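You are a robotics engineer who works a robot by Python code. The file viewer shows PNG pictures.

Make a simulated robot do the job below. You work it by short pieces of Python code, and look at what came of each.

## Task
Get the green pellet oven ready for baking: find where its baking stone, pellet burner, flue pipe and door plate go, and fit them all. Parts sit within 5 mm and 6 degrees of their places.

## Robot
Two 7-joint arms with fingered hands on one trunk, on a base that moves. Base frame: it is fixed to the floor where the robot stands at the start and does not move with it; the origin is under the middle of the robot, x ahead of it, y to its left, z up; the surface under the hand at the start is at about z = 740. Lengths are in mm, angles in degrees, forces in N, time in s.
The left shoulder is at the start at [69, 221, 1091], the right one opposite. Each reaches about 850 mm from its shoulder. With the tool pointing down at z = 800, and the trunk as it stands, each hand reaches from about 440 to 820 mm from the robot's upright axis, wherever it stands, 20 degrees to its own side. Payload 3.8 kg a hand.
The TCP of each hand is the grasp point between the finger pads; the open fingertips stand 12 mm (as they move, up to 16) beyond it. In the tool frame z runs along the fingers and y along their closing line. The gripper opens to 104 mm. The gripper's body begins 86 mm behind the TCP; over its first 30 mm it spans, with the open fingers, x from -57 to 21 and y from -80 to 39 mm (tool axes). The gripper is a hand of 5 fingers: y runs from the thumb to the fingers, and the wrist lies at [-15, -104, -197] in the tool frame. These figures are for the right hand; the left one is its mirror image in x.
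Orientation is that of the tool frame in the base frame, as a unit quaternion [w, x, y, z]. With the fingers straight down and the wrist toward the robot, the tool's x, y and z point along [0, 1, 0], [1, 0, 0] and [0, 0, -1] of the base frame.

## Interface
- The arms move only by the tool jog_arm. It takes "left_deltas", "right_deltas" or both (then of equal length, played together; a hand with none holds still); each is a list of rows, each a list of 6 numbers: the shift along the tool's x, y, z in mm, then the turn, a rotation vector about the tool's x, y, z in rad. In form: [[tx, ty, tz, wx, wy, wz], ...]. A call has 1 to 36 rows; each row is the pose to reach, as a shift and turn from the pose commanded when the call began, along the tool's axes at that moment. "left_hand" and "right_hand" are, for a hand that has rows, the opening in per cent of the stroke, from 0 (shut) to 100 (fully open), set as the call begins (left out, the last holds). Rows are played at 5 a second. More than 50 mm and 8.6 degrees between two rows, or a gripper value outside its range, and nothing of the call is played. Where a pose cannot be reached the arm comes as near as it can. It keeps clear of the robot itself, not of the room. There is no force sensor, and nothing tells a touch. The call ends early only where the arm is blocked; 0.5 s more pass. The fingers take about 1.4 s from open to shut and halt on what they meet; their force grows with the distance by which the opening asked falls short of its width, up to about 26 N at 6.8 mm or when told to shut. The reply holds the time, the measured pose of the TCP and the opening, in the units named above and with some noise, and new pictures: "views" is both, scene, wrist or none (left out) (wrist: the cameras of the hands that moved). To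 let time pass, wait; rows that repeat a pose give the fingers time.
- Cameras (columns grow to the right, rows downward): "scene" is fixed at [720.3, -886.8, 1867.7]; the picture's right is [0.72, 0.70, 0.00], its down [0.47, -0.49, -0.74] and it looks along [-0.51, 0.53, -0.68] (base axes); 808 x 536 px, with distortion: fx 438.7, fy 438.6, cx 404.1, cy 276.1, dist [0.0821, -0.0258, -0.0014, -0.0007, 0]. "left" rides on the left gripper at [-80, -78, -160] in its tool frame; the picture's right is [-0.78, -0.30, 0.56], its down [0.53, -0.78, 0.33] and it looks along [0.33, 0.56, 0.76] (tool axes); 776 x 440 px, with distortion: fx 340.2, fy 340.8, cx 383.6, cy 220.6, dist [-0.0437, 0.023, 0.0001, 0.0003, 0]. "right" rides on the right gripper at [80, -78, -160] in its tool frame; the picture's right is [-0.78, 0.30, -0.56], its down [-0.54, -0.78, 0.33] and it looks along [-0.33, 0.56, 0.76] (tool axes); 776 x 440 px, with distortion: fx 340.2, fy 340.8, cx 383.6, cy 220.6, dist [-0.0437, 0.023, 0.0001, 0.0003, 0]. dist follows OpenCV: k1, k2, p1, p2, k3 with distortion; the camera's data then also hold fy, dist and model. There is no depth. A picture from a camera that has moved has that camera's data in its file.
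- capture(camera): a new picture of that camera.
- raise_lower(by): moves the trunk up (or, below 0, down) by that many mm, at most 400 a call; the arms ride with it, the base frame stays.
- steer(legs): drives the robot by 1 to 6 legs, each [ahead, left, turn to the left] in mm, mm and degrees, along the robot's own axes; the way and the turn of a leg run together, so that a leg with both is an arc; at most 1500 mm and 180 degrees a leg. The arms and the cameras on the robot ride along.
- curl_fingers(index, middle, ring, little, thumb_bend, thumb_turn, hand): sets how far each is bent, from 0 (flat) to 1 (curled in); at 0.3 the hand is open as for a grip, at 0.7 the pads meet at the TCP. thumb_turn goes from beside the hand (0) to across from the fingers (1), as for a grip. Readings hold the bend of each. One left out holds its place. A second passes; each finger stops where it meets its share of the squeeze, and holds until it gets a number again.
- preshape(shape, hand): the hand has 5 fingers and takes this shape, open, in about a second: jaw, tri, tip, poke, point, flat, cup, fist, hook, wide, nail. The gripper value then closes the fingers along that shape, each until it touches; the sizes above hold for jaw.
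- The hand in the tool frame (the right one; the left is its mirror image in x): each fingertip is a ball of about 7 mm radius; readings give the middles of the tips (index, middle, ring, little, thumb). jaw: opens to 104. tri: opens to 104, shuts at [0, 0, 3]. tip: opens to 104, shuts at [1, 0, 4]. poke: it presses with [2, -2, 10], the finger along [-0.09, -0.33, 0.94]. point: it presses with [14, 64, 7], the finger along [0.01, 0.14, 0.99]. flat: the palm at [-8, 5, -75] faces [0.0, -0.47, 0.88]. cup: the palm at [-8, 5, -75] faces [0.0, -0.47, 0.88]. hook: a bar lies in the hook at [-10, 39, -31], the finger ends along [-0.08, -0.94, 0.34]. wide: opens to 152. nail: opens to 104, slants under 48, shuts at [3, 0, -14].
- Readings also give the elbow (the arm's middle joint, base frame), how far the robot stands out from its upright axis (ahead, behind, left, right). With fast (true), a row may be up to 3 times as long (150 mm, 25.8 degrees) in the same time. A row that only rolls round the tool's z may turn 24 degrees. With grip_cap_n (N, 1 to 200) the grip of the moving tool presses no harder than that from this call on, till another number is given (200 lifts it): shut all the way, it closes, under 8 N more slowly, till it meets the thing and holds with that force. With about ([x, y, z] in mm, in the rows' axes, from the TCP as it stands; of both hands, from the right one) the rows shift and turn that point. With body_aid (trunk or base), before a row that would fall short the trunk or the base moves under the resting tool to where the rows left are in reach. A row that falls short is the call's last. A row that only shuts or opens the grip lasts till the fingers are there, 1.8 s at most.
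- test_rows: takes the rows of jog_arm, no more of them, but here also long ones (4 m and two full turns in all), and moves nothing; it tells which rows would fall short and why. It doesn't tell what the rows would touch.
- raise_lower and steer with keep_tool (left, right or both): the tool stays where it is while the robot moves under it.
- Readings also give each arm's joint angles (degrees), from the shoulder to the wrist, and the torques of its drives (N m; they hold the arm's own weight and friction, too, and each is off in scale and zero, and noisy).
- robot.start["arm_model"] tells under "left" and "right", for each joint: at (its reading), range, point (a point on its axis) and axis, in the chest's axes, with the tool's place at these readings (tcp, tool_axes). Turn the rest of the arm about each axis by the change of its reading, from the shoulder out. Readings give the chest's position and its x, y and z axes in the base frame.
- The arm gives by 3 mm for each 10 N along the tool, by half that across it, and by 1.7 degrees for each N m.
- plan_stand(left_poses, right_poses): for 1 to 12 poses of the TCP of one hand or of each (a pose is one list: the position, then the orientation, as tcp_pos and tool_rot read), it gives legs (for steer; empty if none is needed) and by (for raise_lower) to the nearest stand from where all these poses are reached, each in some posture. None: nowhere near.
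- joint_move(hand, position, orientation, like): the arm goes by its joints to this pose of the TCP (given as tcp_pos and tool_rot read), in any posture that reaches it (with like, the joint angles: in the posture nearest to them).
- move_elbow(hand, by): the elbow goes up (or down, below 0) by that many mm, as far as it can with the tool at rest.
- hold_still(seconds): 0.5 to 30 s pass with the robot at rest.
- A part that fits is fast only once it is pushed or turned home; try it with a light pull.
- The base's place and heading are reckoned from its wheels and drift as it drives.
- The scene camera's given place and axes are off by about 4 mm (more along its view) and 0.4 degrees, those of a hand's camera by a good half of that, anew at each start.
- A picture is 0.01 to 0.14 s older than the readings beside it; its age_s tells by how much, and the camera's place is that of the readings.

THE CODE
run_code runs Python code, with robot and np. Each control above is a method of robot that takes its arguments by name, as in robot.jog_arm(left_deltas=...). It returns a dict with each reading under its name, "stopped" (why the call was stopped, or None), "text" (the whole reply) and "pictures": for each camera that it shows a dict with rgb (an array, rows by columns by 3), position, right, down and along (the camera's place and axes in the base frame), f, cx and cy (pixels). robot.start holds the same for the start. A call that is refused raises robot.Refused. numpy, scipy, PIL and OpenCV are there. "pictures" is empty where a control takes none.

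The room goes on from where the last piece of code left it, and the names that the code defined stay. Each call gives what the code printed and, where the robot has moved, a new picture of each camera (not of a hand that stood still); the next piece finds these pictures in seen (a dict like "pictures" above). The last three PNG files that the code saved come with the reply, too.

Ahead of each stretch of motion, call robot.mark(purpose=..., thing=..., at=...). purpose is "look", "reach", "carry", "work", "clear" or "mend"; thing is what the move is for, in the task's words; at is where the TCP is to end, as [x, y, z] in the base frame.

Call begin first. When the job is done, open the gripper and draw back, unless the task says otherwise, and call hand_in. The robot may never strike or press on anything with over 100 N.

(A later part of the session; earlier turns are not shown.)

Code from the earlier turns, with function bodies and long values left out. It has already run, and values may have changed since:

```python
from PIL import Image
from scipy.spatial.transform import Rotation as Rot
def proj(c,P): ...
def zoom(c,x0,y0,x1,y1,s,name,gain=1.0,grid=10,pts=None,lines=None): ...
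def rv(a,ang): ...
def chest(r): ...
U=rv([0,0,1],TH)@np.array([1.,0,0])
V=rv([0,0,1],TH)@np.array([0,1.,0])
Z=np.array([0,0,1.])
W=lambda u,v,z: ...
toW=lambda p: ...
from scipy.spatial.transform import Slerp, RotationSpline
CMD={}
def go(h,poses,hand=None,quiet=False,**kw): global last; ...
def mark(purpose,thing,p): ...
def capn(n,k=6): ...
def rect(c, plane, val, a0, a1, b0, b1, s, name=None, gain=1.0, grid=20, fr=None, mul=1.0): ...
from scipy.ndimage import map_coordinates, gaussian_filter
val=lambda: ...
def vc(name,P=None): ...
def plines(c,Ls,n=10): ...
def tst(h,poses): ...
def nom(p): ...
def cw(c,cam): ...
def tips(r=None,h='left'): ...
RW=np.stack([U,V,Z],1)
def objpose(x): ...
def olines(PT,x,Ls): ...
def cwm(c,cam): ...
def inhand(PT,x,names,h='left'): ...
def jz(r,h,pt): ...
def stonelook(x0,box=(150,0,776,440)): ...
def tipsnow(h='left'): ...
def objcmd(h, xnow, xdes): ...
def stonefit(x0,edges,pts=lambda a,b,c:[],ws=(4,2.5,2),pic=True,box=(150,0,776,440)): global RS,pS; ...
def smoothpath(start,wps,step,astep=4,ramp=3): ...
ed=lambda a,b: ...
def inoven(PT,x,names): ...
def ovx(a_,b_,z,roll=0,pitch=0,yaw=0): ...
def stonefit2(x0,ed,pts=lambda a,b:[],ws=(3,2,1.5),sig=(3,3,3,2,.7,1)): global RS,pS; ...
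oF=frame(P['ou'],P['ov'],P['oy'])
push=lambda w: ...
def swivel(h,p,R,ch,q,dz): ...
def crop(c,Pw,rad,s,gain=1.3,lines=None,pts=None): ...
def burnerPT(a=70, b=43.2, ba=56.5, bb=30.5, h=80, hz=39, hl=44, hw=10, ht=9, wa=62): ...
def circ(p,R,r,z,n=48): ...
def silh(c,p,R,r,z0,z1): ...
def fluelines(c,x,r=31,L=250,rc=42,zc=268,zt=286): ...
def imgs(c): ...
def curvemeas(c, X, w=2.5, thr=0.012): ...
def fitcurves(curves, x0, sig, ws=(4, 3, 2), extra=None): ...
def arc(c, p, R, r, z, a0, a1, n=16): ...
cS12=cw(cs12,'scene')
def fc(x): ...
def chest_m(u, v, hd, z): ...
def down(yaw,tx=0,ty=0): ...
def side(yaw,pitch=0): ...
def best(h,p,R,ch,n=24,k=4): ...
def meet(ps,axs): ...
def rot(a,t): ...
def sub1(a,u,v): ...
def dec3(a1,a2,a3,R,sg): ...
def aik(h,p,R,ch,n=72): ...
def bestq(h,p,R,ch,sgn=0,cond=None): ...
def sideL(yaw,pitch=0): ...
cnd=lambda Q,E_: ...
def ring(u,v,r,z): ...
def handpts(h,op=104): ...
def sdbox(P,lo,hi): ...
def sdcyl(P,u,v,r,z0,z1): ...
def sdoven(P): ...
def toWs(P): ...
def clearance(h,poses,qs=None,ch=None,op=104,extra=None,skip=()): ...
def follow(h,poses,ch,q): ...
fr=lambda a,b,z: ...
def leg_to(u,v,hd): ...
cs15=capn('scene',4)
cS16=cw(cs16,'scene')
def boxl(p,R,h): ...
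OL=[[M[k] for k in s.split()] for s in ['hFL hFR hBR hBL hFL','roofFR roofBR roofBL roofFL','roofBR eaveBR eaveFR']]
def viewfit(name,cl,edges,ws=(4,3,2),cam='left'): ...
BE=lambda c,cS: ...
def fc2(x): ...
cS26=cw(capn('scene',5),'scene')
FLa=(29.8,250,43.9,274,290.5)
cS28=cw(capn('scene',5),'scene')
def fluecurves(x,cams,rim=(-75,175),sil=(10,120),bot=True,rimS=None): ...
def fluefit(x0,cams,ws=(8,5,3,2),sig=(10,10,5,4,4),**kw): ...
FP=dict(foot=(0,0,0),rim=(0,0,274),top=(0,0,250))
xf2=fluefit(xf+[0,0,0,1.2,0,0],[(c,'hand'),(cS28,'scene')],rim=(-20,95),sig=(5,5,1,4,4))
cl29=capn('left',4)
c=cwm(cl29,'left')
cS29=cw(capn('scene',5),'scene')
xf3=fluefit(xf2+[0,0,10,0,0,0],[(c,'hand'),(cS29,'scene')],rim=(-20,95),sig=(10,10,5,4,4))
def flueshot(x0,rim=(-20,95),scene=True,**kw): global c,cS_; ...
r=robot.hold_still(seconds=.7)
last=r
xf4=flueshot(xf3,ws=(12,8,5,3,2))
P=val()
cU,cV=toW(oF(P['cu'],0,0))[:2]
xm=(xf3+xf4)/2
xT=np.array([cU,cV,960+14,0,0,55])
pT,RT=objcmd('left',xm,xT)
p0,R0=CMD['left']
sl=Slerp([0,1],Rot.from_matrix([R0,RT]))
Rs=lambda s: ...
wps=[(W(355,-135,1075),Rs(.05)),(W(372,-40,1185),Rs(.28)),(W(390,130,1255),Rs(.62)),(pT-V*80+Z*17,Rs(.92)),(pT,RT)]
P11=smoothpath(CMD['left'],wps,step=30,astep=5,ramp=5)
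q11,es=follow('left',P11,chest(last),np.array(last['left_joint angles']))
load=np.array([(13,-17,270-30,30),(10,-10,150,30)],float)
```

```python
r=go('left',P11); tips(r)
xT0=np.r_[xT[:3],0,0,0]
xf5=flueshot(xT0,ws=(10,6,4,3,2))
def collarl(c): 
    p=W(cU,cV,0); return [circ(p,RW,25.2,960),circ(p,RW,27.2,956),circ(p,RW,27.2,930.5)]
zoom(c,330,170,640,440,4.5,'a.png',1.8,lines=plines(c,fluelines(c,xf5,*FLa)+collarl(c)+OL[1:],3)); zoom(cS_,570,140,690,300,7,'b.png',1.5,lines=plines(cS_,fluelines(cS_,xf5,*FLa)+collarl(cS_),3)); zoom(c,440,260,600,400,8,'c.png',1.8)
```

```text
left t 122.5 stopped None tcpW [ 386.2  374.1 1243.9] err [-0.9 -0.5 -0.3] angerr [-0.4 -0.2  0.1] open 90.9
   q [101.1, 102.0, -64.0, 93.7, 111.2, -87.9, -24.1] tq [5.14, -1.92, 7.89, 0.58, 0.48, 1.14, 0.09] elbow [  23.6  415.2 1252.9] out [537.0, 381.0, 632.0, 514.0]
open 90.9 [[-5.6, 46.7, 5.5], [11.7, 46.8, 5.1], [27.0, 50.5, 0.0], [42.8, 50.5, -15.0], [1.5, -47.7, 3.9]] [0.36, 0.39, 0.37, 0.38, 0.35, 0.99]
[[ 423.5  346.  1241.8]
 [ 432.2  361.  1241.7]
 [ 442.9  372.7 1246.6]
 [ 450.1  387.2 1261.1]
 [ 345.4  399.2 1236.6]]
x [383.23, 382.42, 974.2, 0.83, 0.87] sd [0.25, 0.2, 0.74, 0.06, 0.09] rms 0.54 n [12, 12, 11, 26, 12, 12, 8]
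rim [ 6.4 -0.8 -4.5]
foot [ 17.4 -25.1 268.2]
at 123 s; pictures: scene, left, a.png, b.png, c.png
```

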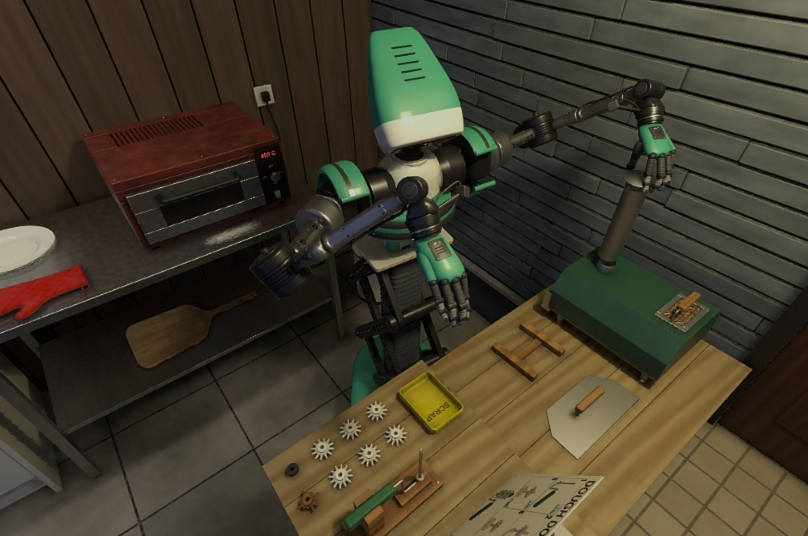

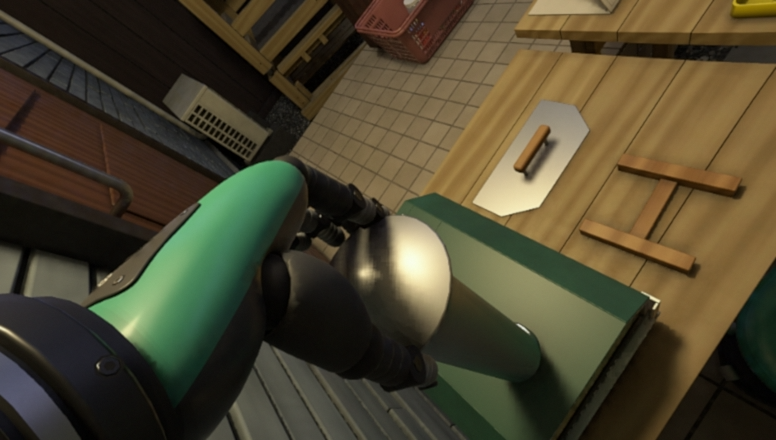

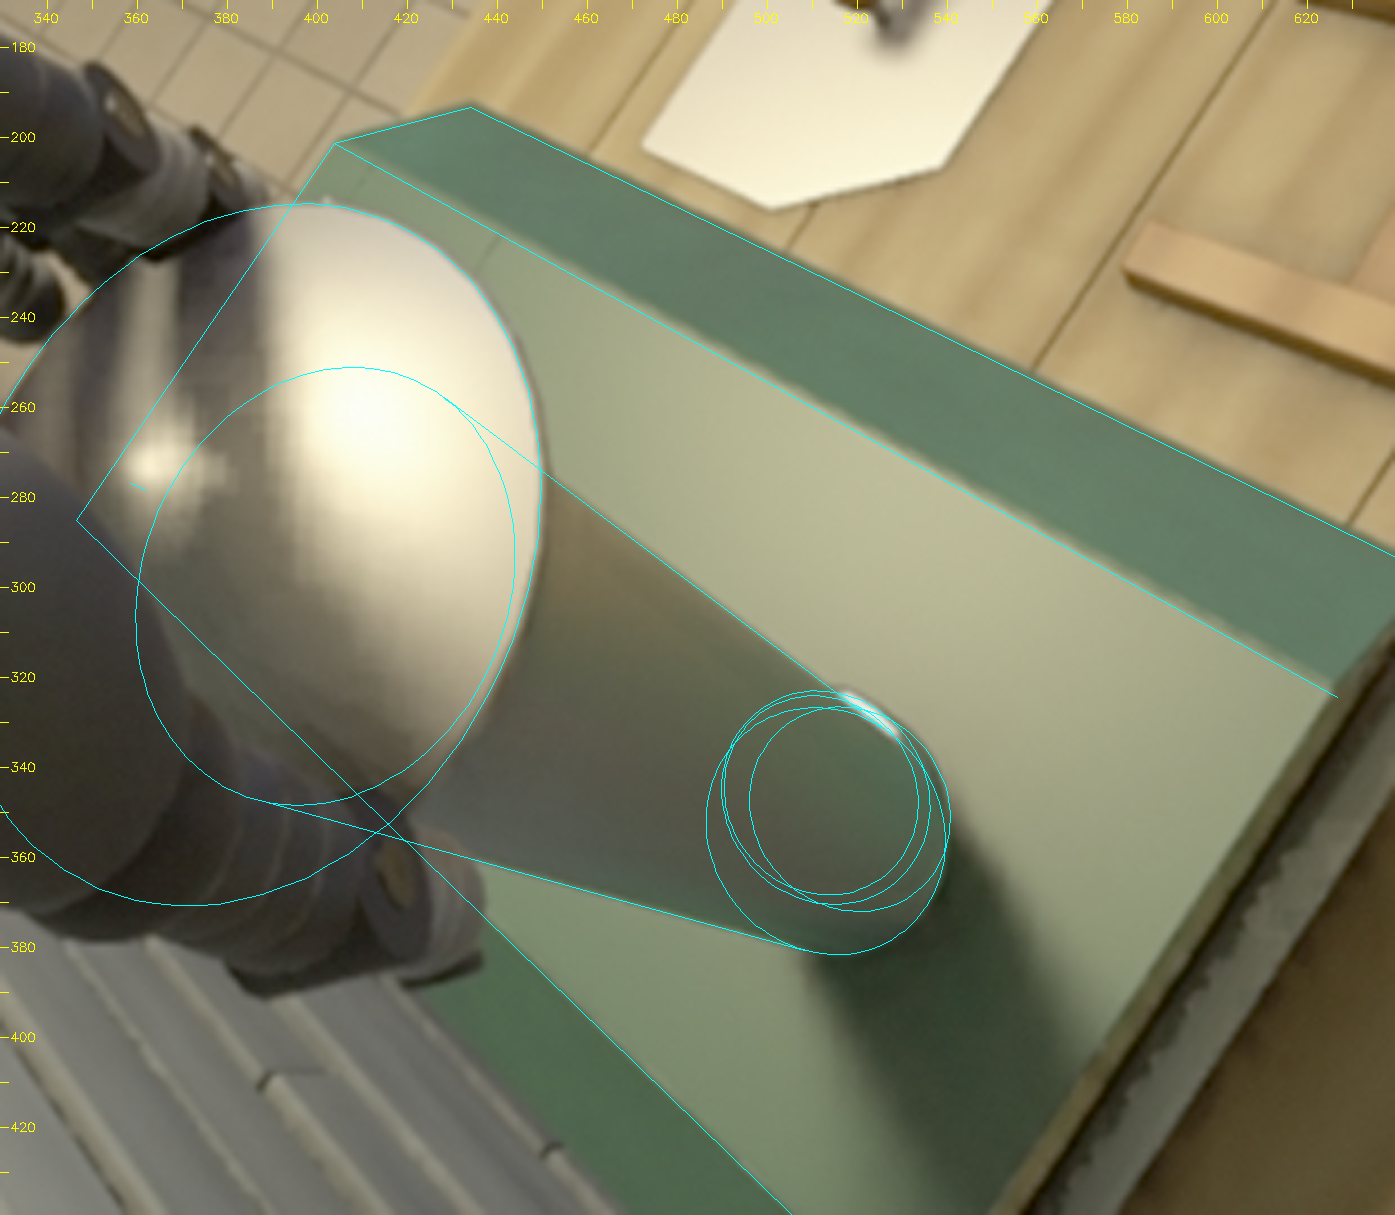

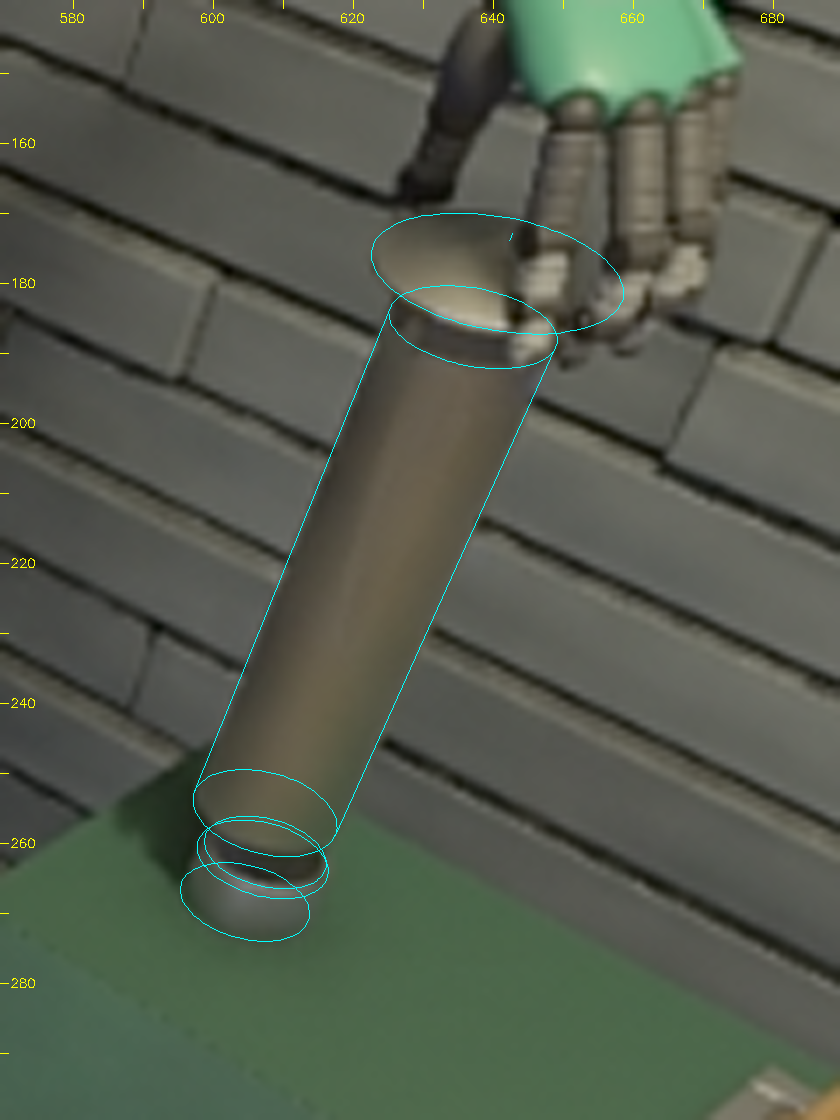

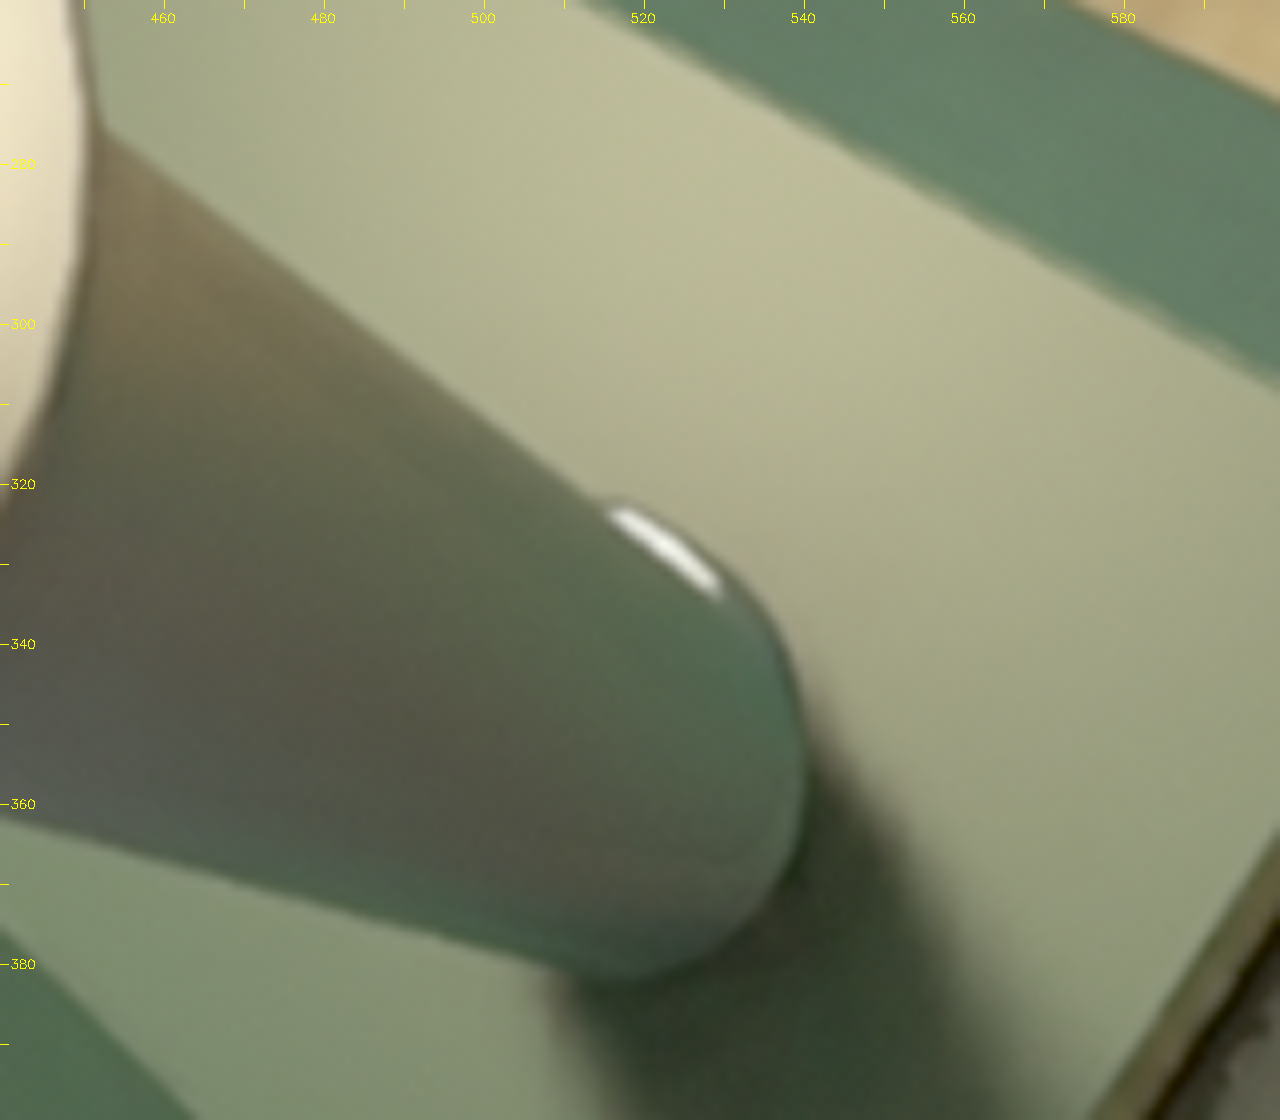

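```python
OE='roofBR-eaveBR eaveBR-eaveFR roofBR-roofFR-.1-.95 roofFR-roofFL roofFL-roofBL-.02-.3 dBL-dBR dBL-dEL dEL-dTL dTL-dTR'
def flueshot2(name,x0,ws=(5,3,2),**kw):
    global c,cS_
    c=viewfit(name,capn('left',4),OE); c['mask']=None; cS_=cw(capn('scene',6),'scene')
    x=fluefit(x0,[(c,'hand'),(cS_,'scene')],rim=(-20,95),sig=(15,15,5,4,4),ws=ws,**kw); print('foot off',x[:2]-[cU,cV]); inhand(FP,x,['rim','foot']); return x
xf5=flueshot2('l30',xf5)
d=nom(W(cU,cV,964.5))-nom(W(*xf5[:3])); p0,R0=CMD['left']
P12=[(p0+d*s,R0) for s in (.1,.35,.65,.9,1,1)]
r=go('left',P12); tips(r)
xf6=flueshot2('l31',np.r_[cU,cV,964.5,xf5[3:]],ws=(7,4,3,2))
zoom(c,440,260,600,400,8,'a.png',1.8,lines=plines(c,fluelines(c,xf6,*FLa)+collarl(c)[2:],3)); zoom(cS_,580,230,640,290,16,'b.png',1.5)
```

```text
{'l30_t0': 0.36, 'l30_t1': 0.4, 'l30_t2': -0.13, 'l30_r0': -0.22, 'l30_r1': -0.03, 'l30_r2': -0.06}
x [382.18, 383.83, 973.18, 0.97, 0.99] sd [0.26, 0.2, 0.74, 0.06, 0.09] rms 0.54 n [12, 12, 11, 26, 12, 12, 8]
foot off [-10.    7.3]
rim [ 6.9 -1.7 -3.5]
foot [ 18.2 -26.8 269.1]
left t 124.0 stopped None tcpW [ 395.1  365.8 1235.3] err [-2.  -1.6 -0.2] angerr [-0.  -0.1  0.2] open 90.6
   q [100.1, 101.6, -65.1, 94.8, 111.0, -85.5, -23.4] tq [5.34, -0.82, 7.85, 0.71, 0.55, 1.15, 0.08] elbow [  24.7  416.9 1251.6] out [537.0, 381.0, 625.0, 514.0]
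open 90.6 [[-5.7, 47.2, 5.9], [12.1, 46.6, 5.5], [27.0, 50.5, 0.0], [42.8, 50.5, -15.0], [-1.2, -48.4, 4.2]] [0.36, 0.4, 0.37, 0.38, 0.35, 0.98]
[[ 432.9  337.4 1232.6]
 [ 441.2  353.1 1232.5]
 [ 451.8  364.4 1237.9]
 [ 459.   378.9 1252.5]
 [ 352.3  388.8 1228. ]]
{'l31_t0': 0.13, 'l31_t1': 0.01, 'l31_t2': 1.02, 'l31_r0': -0.18, 'l31_r1': 0.02, 'l31_r2': 0.09}
x [393.38, 378.4, 965.2, 1.61, 0.74] sd [0.26, 0.2, 0.73, 0.05, 0.09] rms 0.51 n [12, 12, 11, 26, 11, 12, 7]
foot off [1.2 1.8]
rim [ 6.5 -1.7 -4.1]
foot [ 20.5 -27.2 268.3]
at 124 s; pictures: scene, left, a.png, b.png
```

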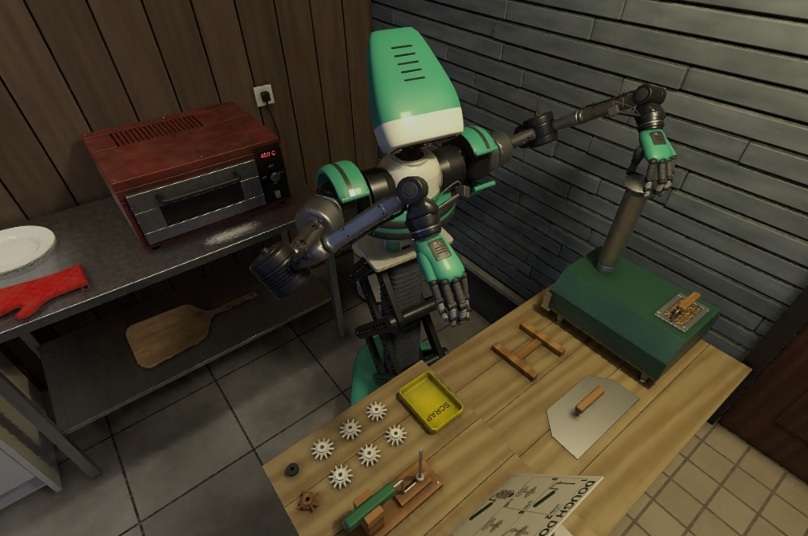

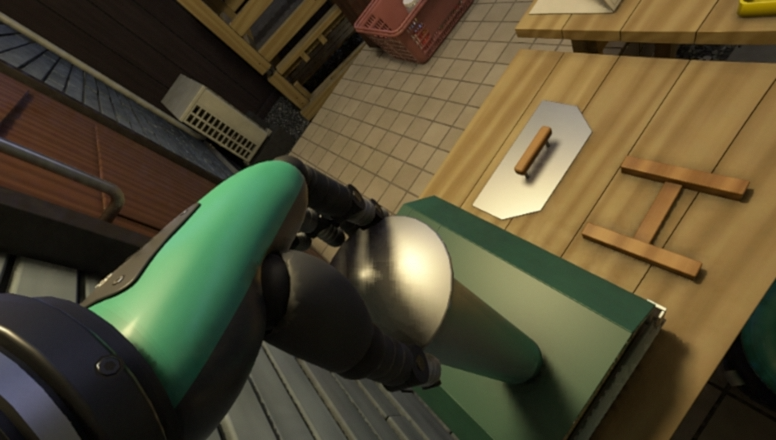

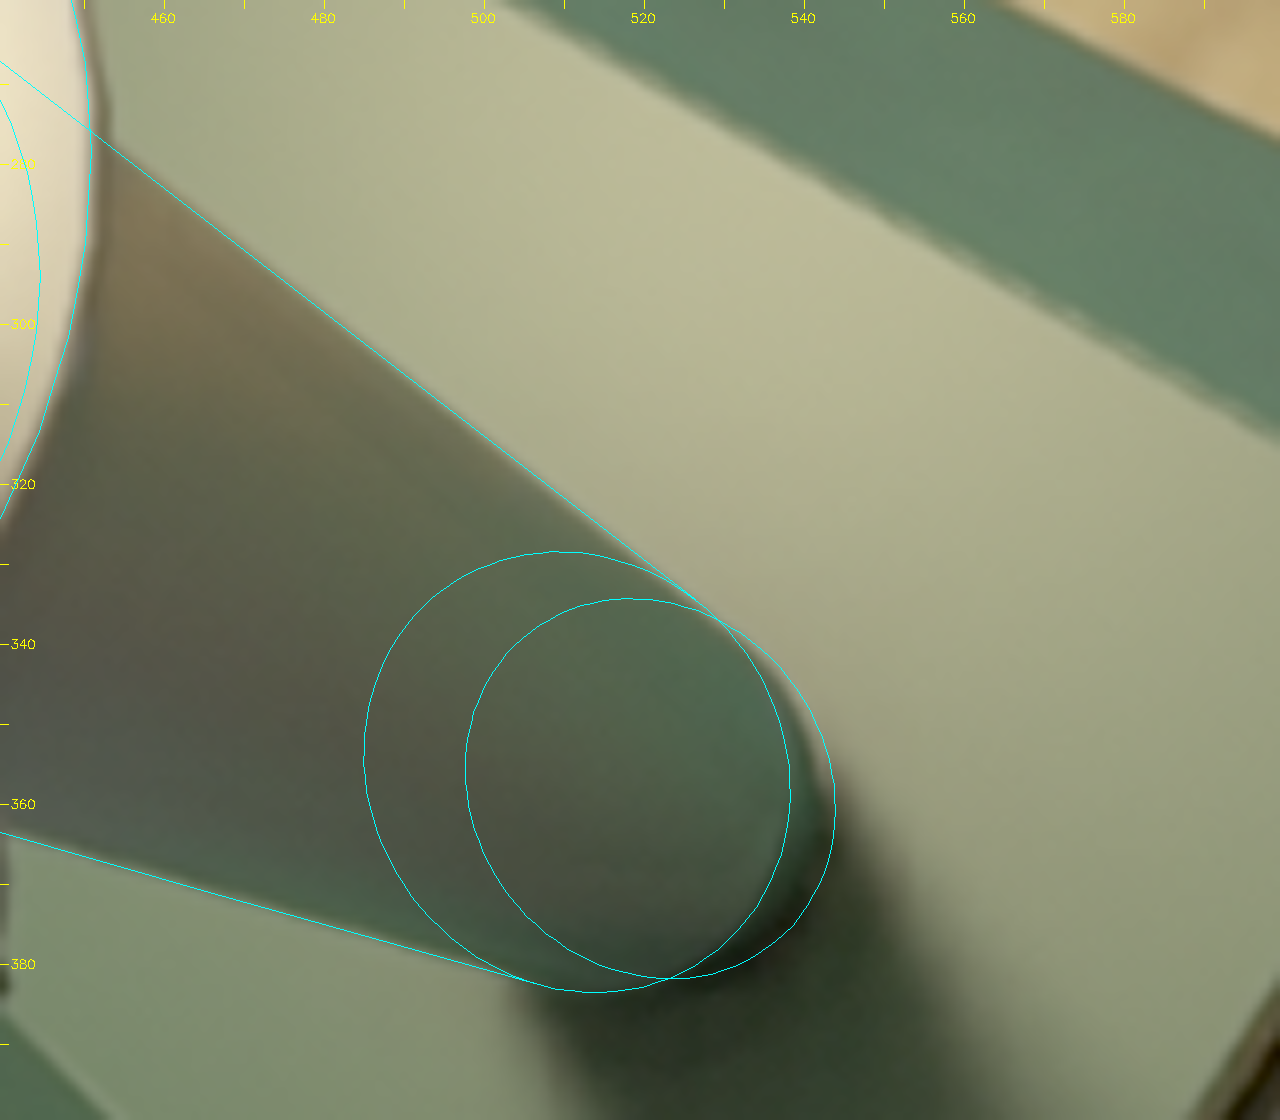

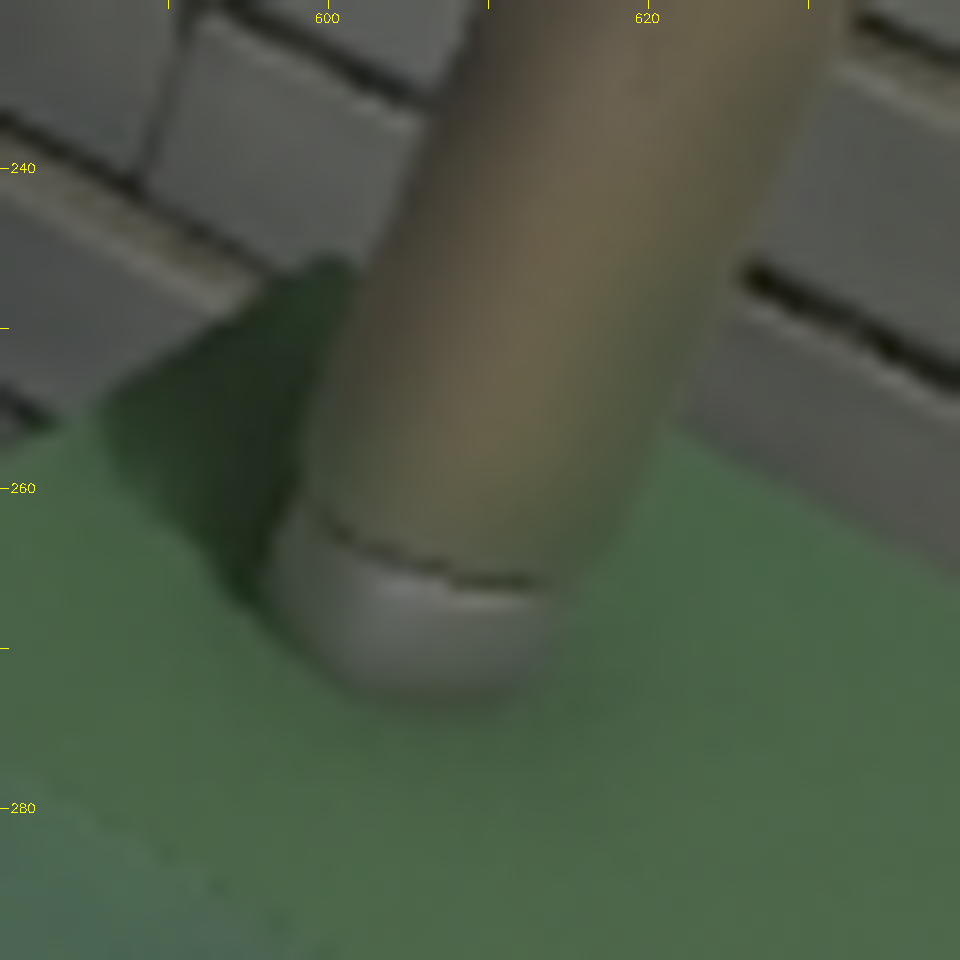

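```python
p0,R0=CMD['left']; d=-U*.6-V*1.0
P13=[(p0+d-Z*z,R0) for z in (1,4,7,10,13,15)]
r=go('left',P13); tips(r)
xf7=flueshot2('l32',np.r_[cU,cV,951,xf6[3:]],ws=(5,4,3,2))
zoom(c,440,260,600,400,8,'a.png',1.8,lines=plines(c,fluelines(c,xf7,*FLa)+collarl(c)[2:],3)); zoom(cS_,580,230,640,290,16,'b.png',1.5)
```

```text
left t 125.7 stopped None tcpW [ 394.6  365.  1226.6] err [-1.9 -1.3  6.1] angerr [-0.3 -0.6  0.2] open 90.6
   q [99.4, 103.2, -66.4, 96.2, 111.6, -83.2, -24.1] tq [1.73, -1.22, 3.6, 0.64, -0.11, 0.05, -0.14] elbow [  17.2  415.6 1249.6] out [536.0, 381.0, 623.0, 515.0]
open 90.6 [[-6.9, 47.3, 6.2], [11.5, 46.5, 5.3], [27.0, 50.5, 0.0], [42.8, 50.5, -15.0], [1.4, -48.5, 3.6]] [0.36, 0.39, 0.37, 0.38, 0.35, 0.99]
[[ 431.9  335.5 1224.1]
 [ 440.3  351.9 1224.5]
 [ 451.3  363.7 1229.7]
 [ 458.4  378.2 1244.2]
 [ 353.   390.4 1219.4]]
{'l32_t0': 0.43, 'l32_t1': 0.11, 'l32_t2': 0.15, 'l32_r0': -0.2, 'l32_r1': 0.02, 'l32_r2': -0.08}
x [390.89, 376.84, 956.3, 1.42, 0.79] sd [0.24, 0.19, 0.81, 0.05, 0.09] rms 0.34 n [12, 12, 12, 26, 12, 12, 3]
foot off [-1.3  0.3]
rim [ 6.8 -1.8 -3.9]
foot [ 18.8 -29.2 268.5]
at 126 s; pictures: scene, left, a.png, b.png
```

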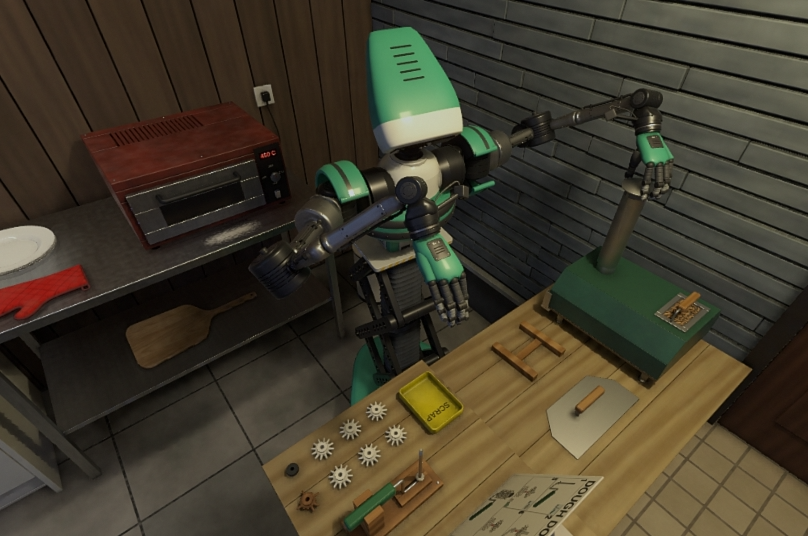

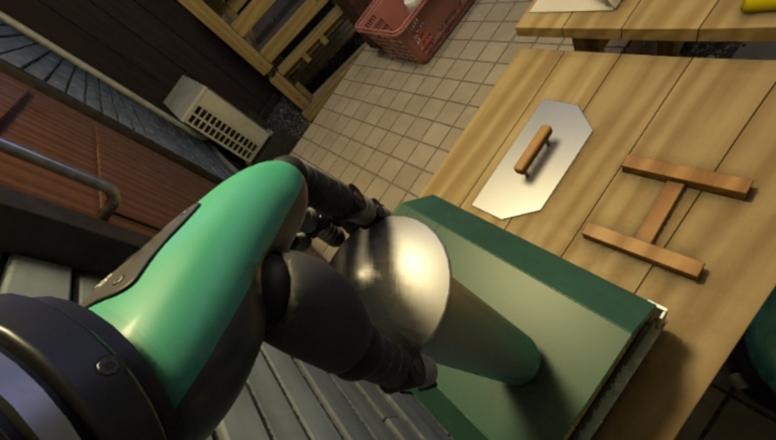

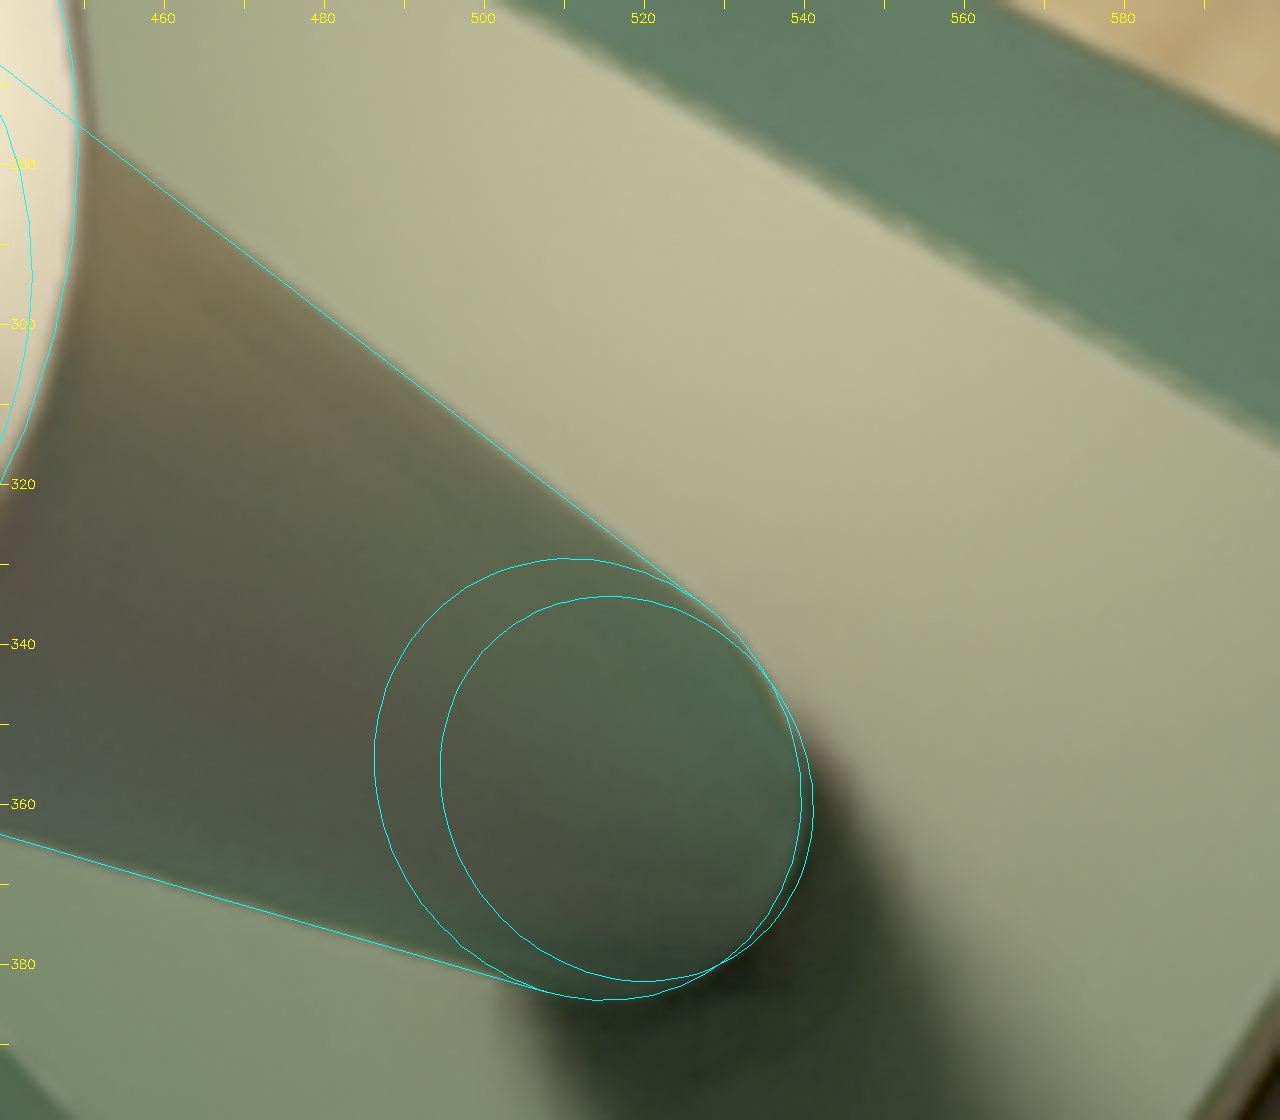

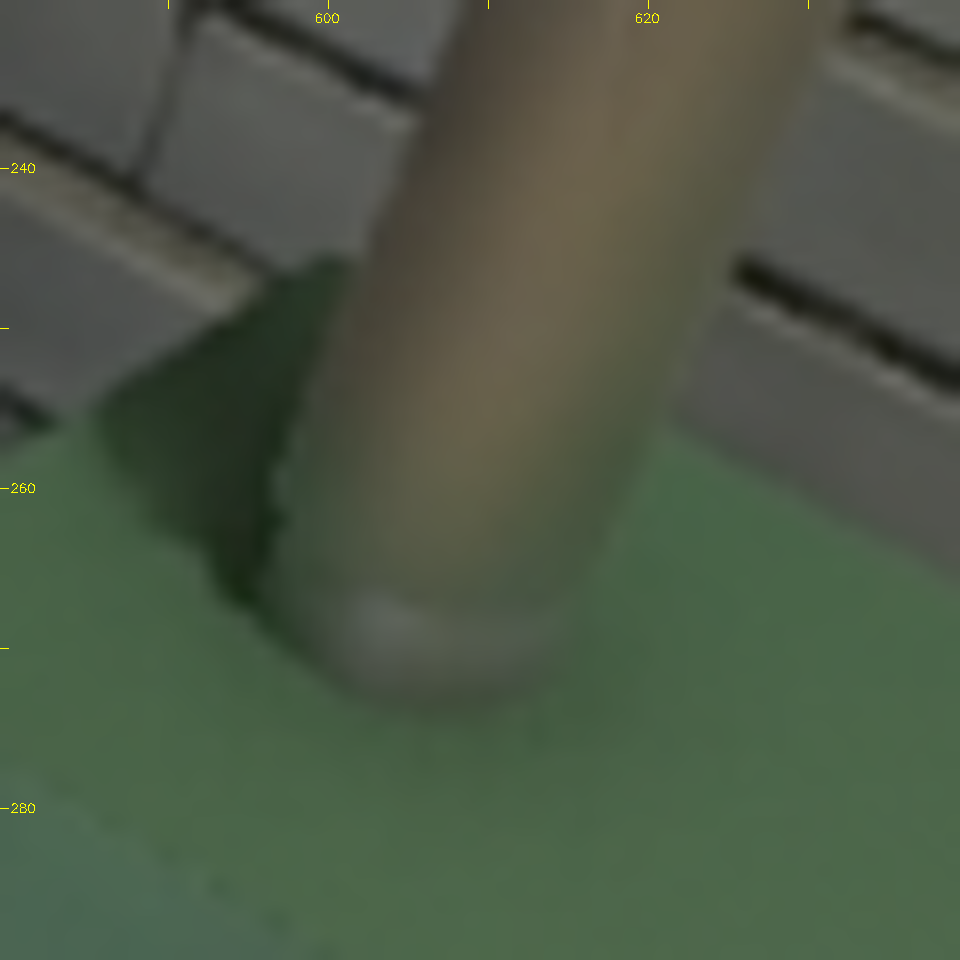

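```python
p0,R0=CMD['left']; pF,RF=objpose(xf7); top=pF+RF@np.array([0,0,274]); d=pF+Z*274-top; d[2]=0; print(toW(d))
P14=[(p0+d*s-Z*z,R0) for s,z in ((.35,-1.5),(.75,-1.5),(1,0),(1,2),(1,4))]
r=go('left',P14); tips(r)
xf8=flueshot2('l33',np.r_[cU,cV,950,0.3,0.2,0],ws=(5,4,3,2))
zoom(c,440,260,600,400,8,'a.png',1.8,lines=plines(c,fluelines(c,xf8,*FLa)+collarl(c)[2:],3)); zoom(cS_,580,230,640,290,16,'b.png',1.5)
```

```text
[-3.8  6.8  0. ]
left t 127.0 stopped None tcpW [ 389.6  370.7 1225.5] err [-3.2 -2.4  9. ] angerr [-0.6 -1.2  0.1] open 89.9
   q [104.4, 103.9, -71.0, 96.0, 111.3, -83.4, -25.2] tq [-0.91, -1.94, 1.71, 0.99, -0.67, -0.75, -0.16] elbow [  14.2  417.9 1247.3] out [536.0, 381.0, 630.0, 516.0]
open 89.9 [[-5.9, 47.2, 6.2], [10.6, 46.0, 4.4], [27.0, 50.5, 0.0], [42.8, 50.5, -15.0], [1.4, -48.5, 3.6]] [0.36, 0.39, 0.37, 0.38, 0.35, 0.99]
[[ 427.2  342.1 1223.5]
 [ 434.3  357.1 1224.8]
 [ 446.2  369.3 1229.2]
 [ 453.1  383.9 1243.7]
 [ 348.1  396.1 1217.7]]
{'l33_t0': 0.51, 'l33_t1': -0.01, 'l33_t2': -0.24, 'l33_r0': -0.09, 'l33_r1': 0.05, 'l33_r2': -0.11}
x [390.93, 376.55, 955.08, 0.25, 0.08] sd [0.24, 0.18, 0.8, 0.05, 0.09] rms 0.39 n [12, 12, 12, 26, 12, 12, 4]
foot off [-1.3 -0. ]
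rim [ 6.4 -1.7 -4.4]
foot [ 14.8 -26.4 268.3]
at 127 s; pictures: scene, left, a.png, b.png
```

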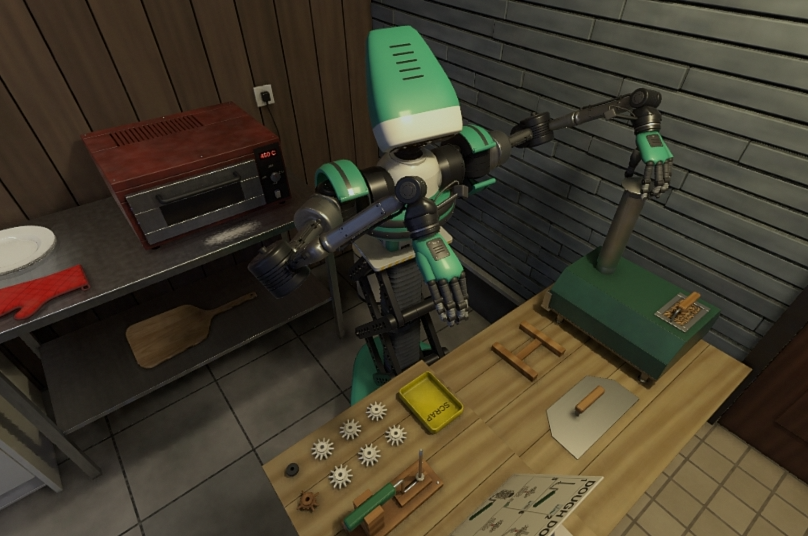

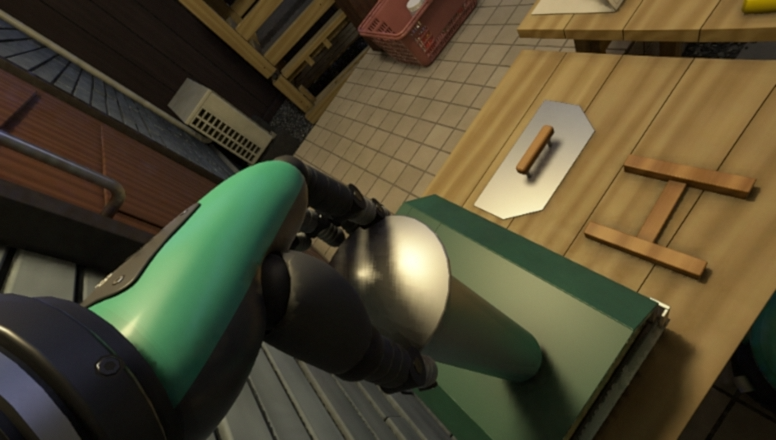

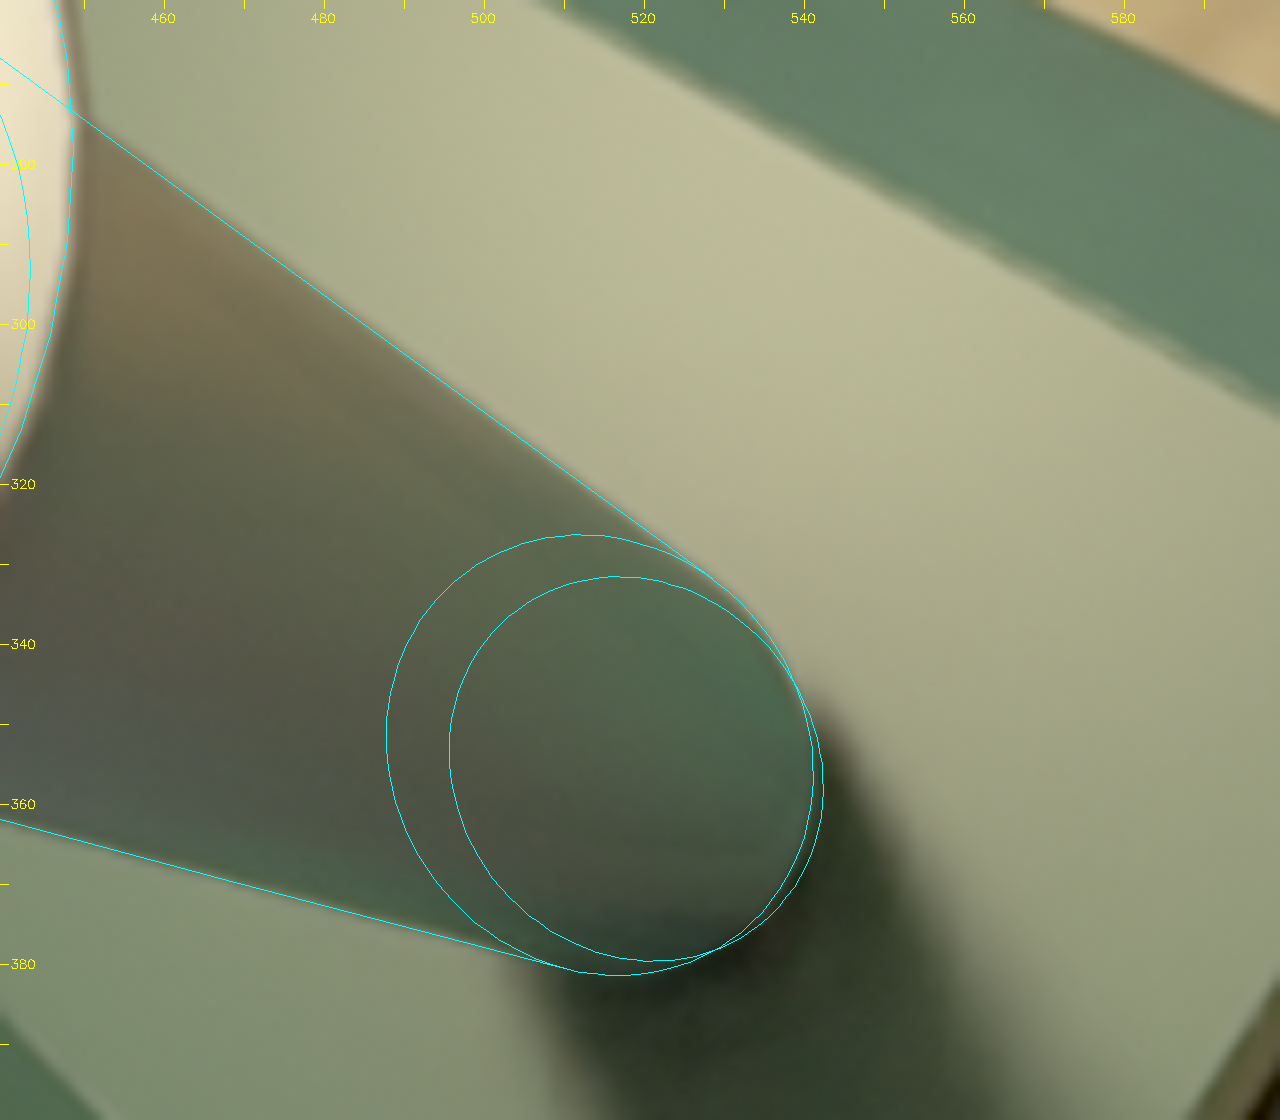

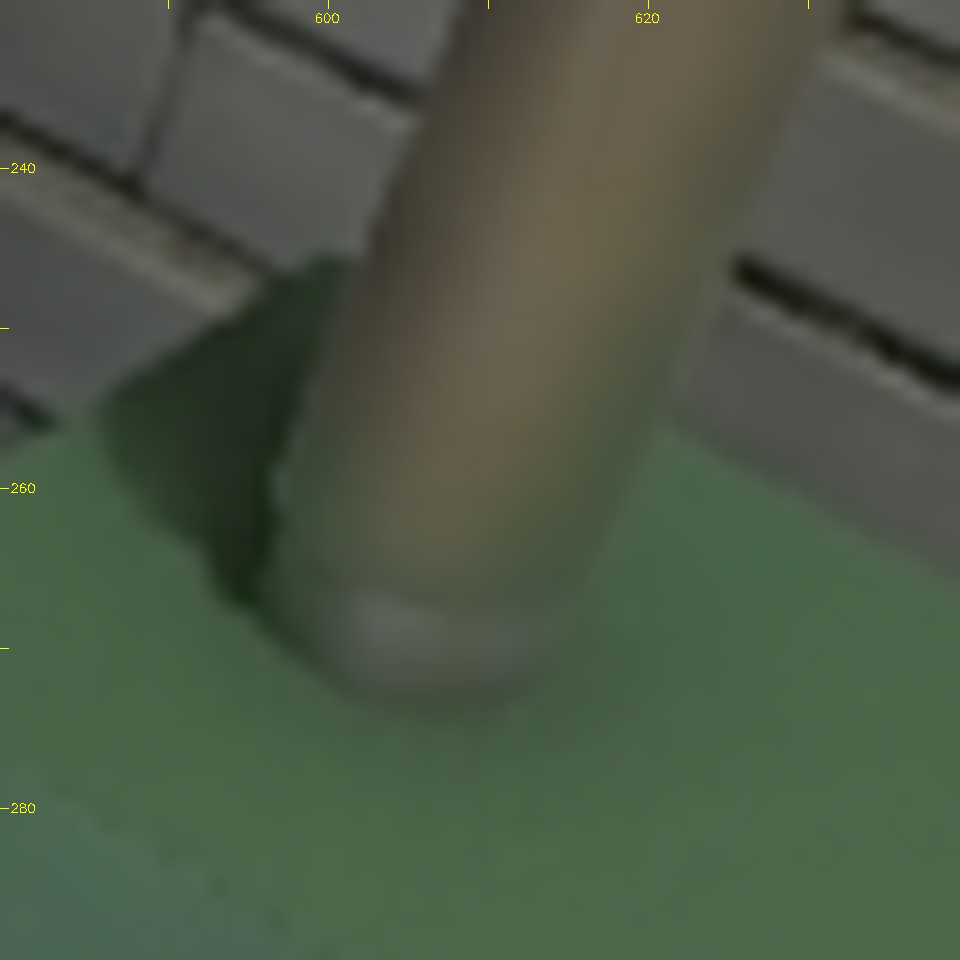

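```python
cS33=cw(capn('scene',14),'scene'); c33=c
def avg(cs): d=dict(cs[0]); d['rgb']=np.mean([x['rgb'] for x in cs],0); d.pop('_g',None); return d
cS0=avg([cS12,cS16,cS26,cS28,cS29,cw(cs15,'scene')])
pC=W(cU,cV,0)
def facing(c,p=pC): 
    a=np.degrees(np.arctan2(*toW(p-c['position'])[1::-1])); print('view azimuth',round(a,1)); return lambda x,y,z: p+rv(Z,a)@(U*x+V*y)+Z*z
fr=facing(cS0)
A_=rect(cS0,'u',0,50,-50,900,1030,7,None,1.6,10,fr); B_=rect(cS33,'u',0,50,-50,900,1030,7,None,1.6,10,fr); Image.fromarray(np.hstack([A_,B_])).save('a.png')
def prof(c,fr,z0,z1,half=40):
    y=np.arange(-half,half+.01,.25); im=np.asarray(c['rgb'],np.float32); out=0
    for z in np.linspace(z0,z1,9):
        uv=proj(c,[fr(0,a,z) for a in y]); out=out+np.stack([map_coordinates(im[...,j],[uv[:,1],uv[:,0]],order=3) for j in range(3)],1)/9
    g=np.linalg.norm(out[12:]-out[:-12],axis=1); yy=y[6:-6]; res=[]
    for sel in ((yy<-21)&(yy>-37),(yy>21)&(yy<37)):
        gg=g*sel; w=np.clip(gg-.6*gg.max(),0,None); res.append((w*yy).sum()/w.sum())
    return np.round([res[0],res[1],(res[0]+res[1])/2,(res[1]-res[0])/2],2).tolist()
print('scene collar',prof(cS0,fr,936,954)); print('scene pipe',prof(cS33,fr,960,975),prof(cS33,fr,1000,1040),prof(cS33,fr,1100,1160)); print('scene collar under pipe',prof(cS33,fr,934,946))
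# hand camera: roof plane
rect(c33,'z',930.5,376.5+150,376.5-150,290,470,4.5,'b.png',1.8,20)
xh=fluefit(xf8,[(c33,'hand')],rim=(-20,95),sig=(15,15,5,4,4),ws=(3,2)); print(xh[:2]-[cU,cV])
cl1v=vc('l1'); x=fitcurves(lambda x:[(cl1v,arc(cl1v,W(x[0],x[1],0),RW,x[2],960,-170,170,30)),(cS0,arc(cS0,W(x[0],x[1],0),RW,27.2,930.5,-70,70,10))]+[(cS0,np.linspace(a,b,5)) for a,b in silh(cS0,W(x[0],x[1],0),RW,27.2,936,954)],[cU,cV,25.5],[3,3,2],ws=(2,1.5))
```

```text
view azimuth 110.4
scene collar [-25.65, 26.72, 0.54, 26.19]
scene pipe [-28.14, 30.78, 1.32, 29.46] [-29.97, 30.53, 0.28, 30.25] [-27.88, 30.98, 1.55, 29.43]
scene collar under pipe [-28.12, 26.08, -1.02, 27.1]
x [390.94, 376.54, 955.23, 0.25, 0.06] sd [0.3, 0.2, 1.08, 0.06, 0.11] rms 0.32 n [12, 12, 12, 26]
[-1.3 -0. ]
x [390.5, 375.96, 23.97] sd [0.28, 0.36, 0.22] rms 0.58 n [22, 4, 3, 3]
at 127 s; pictures: a.png, b.png
```

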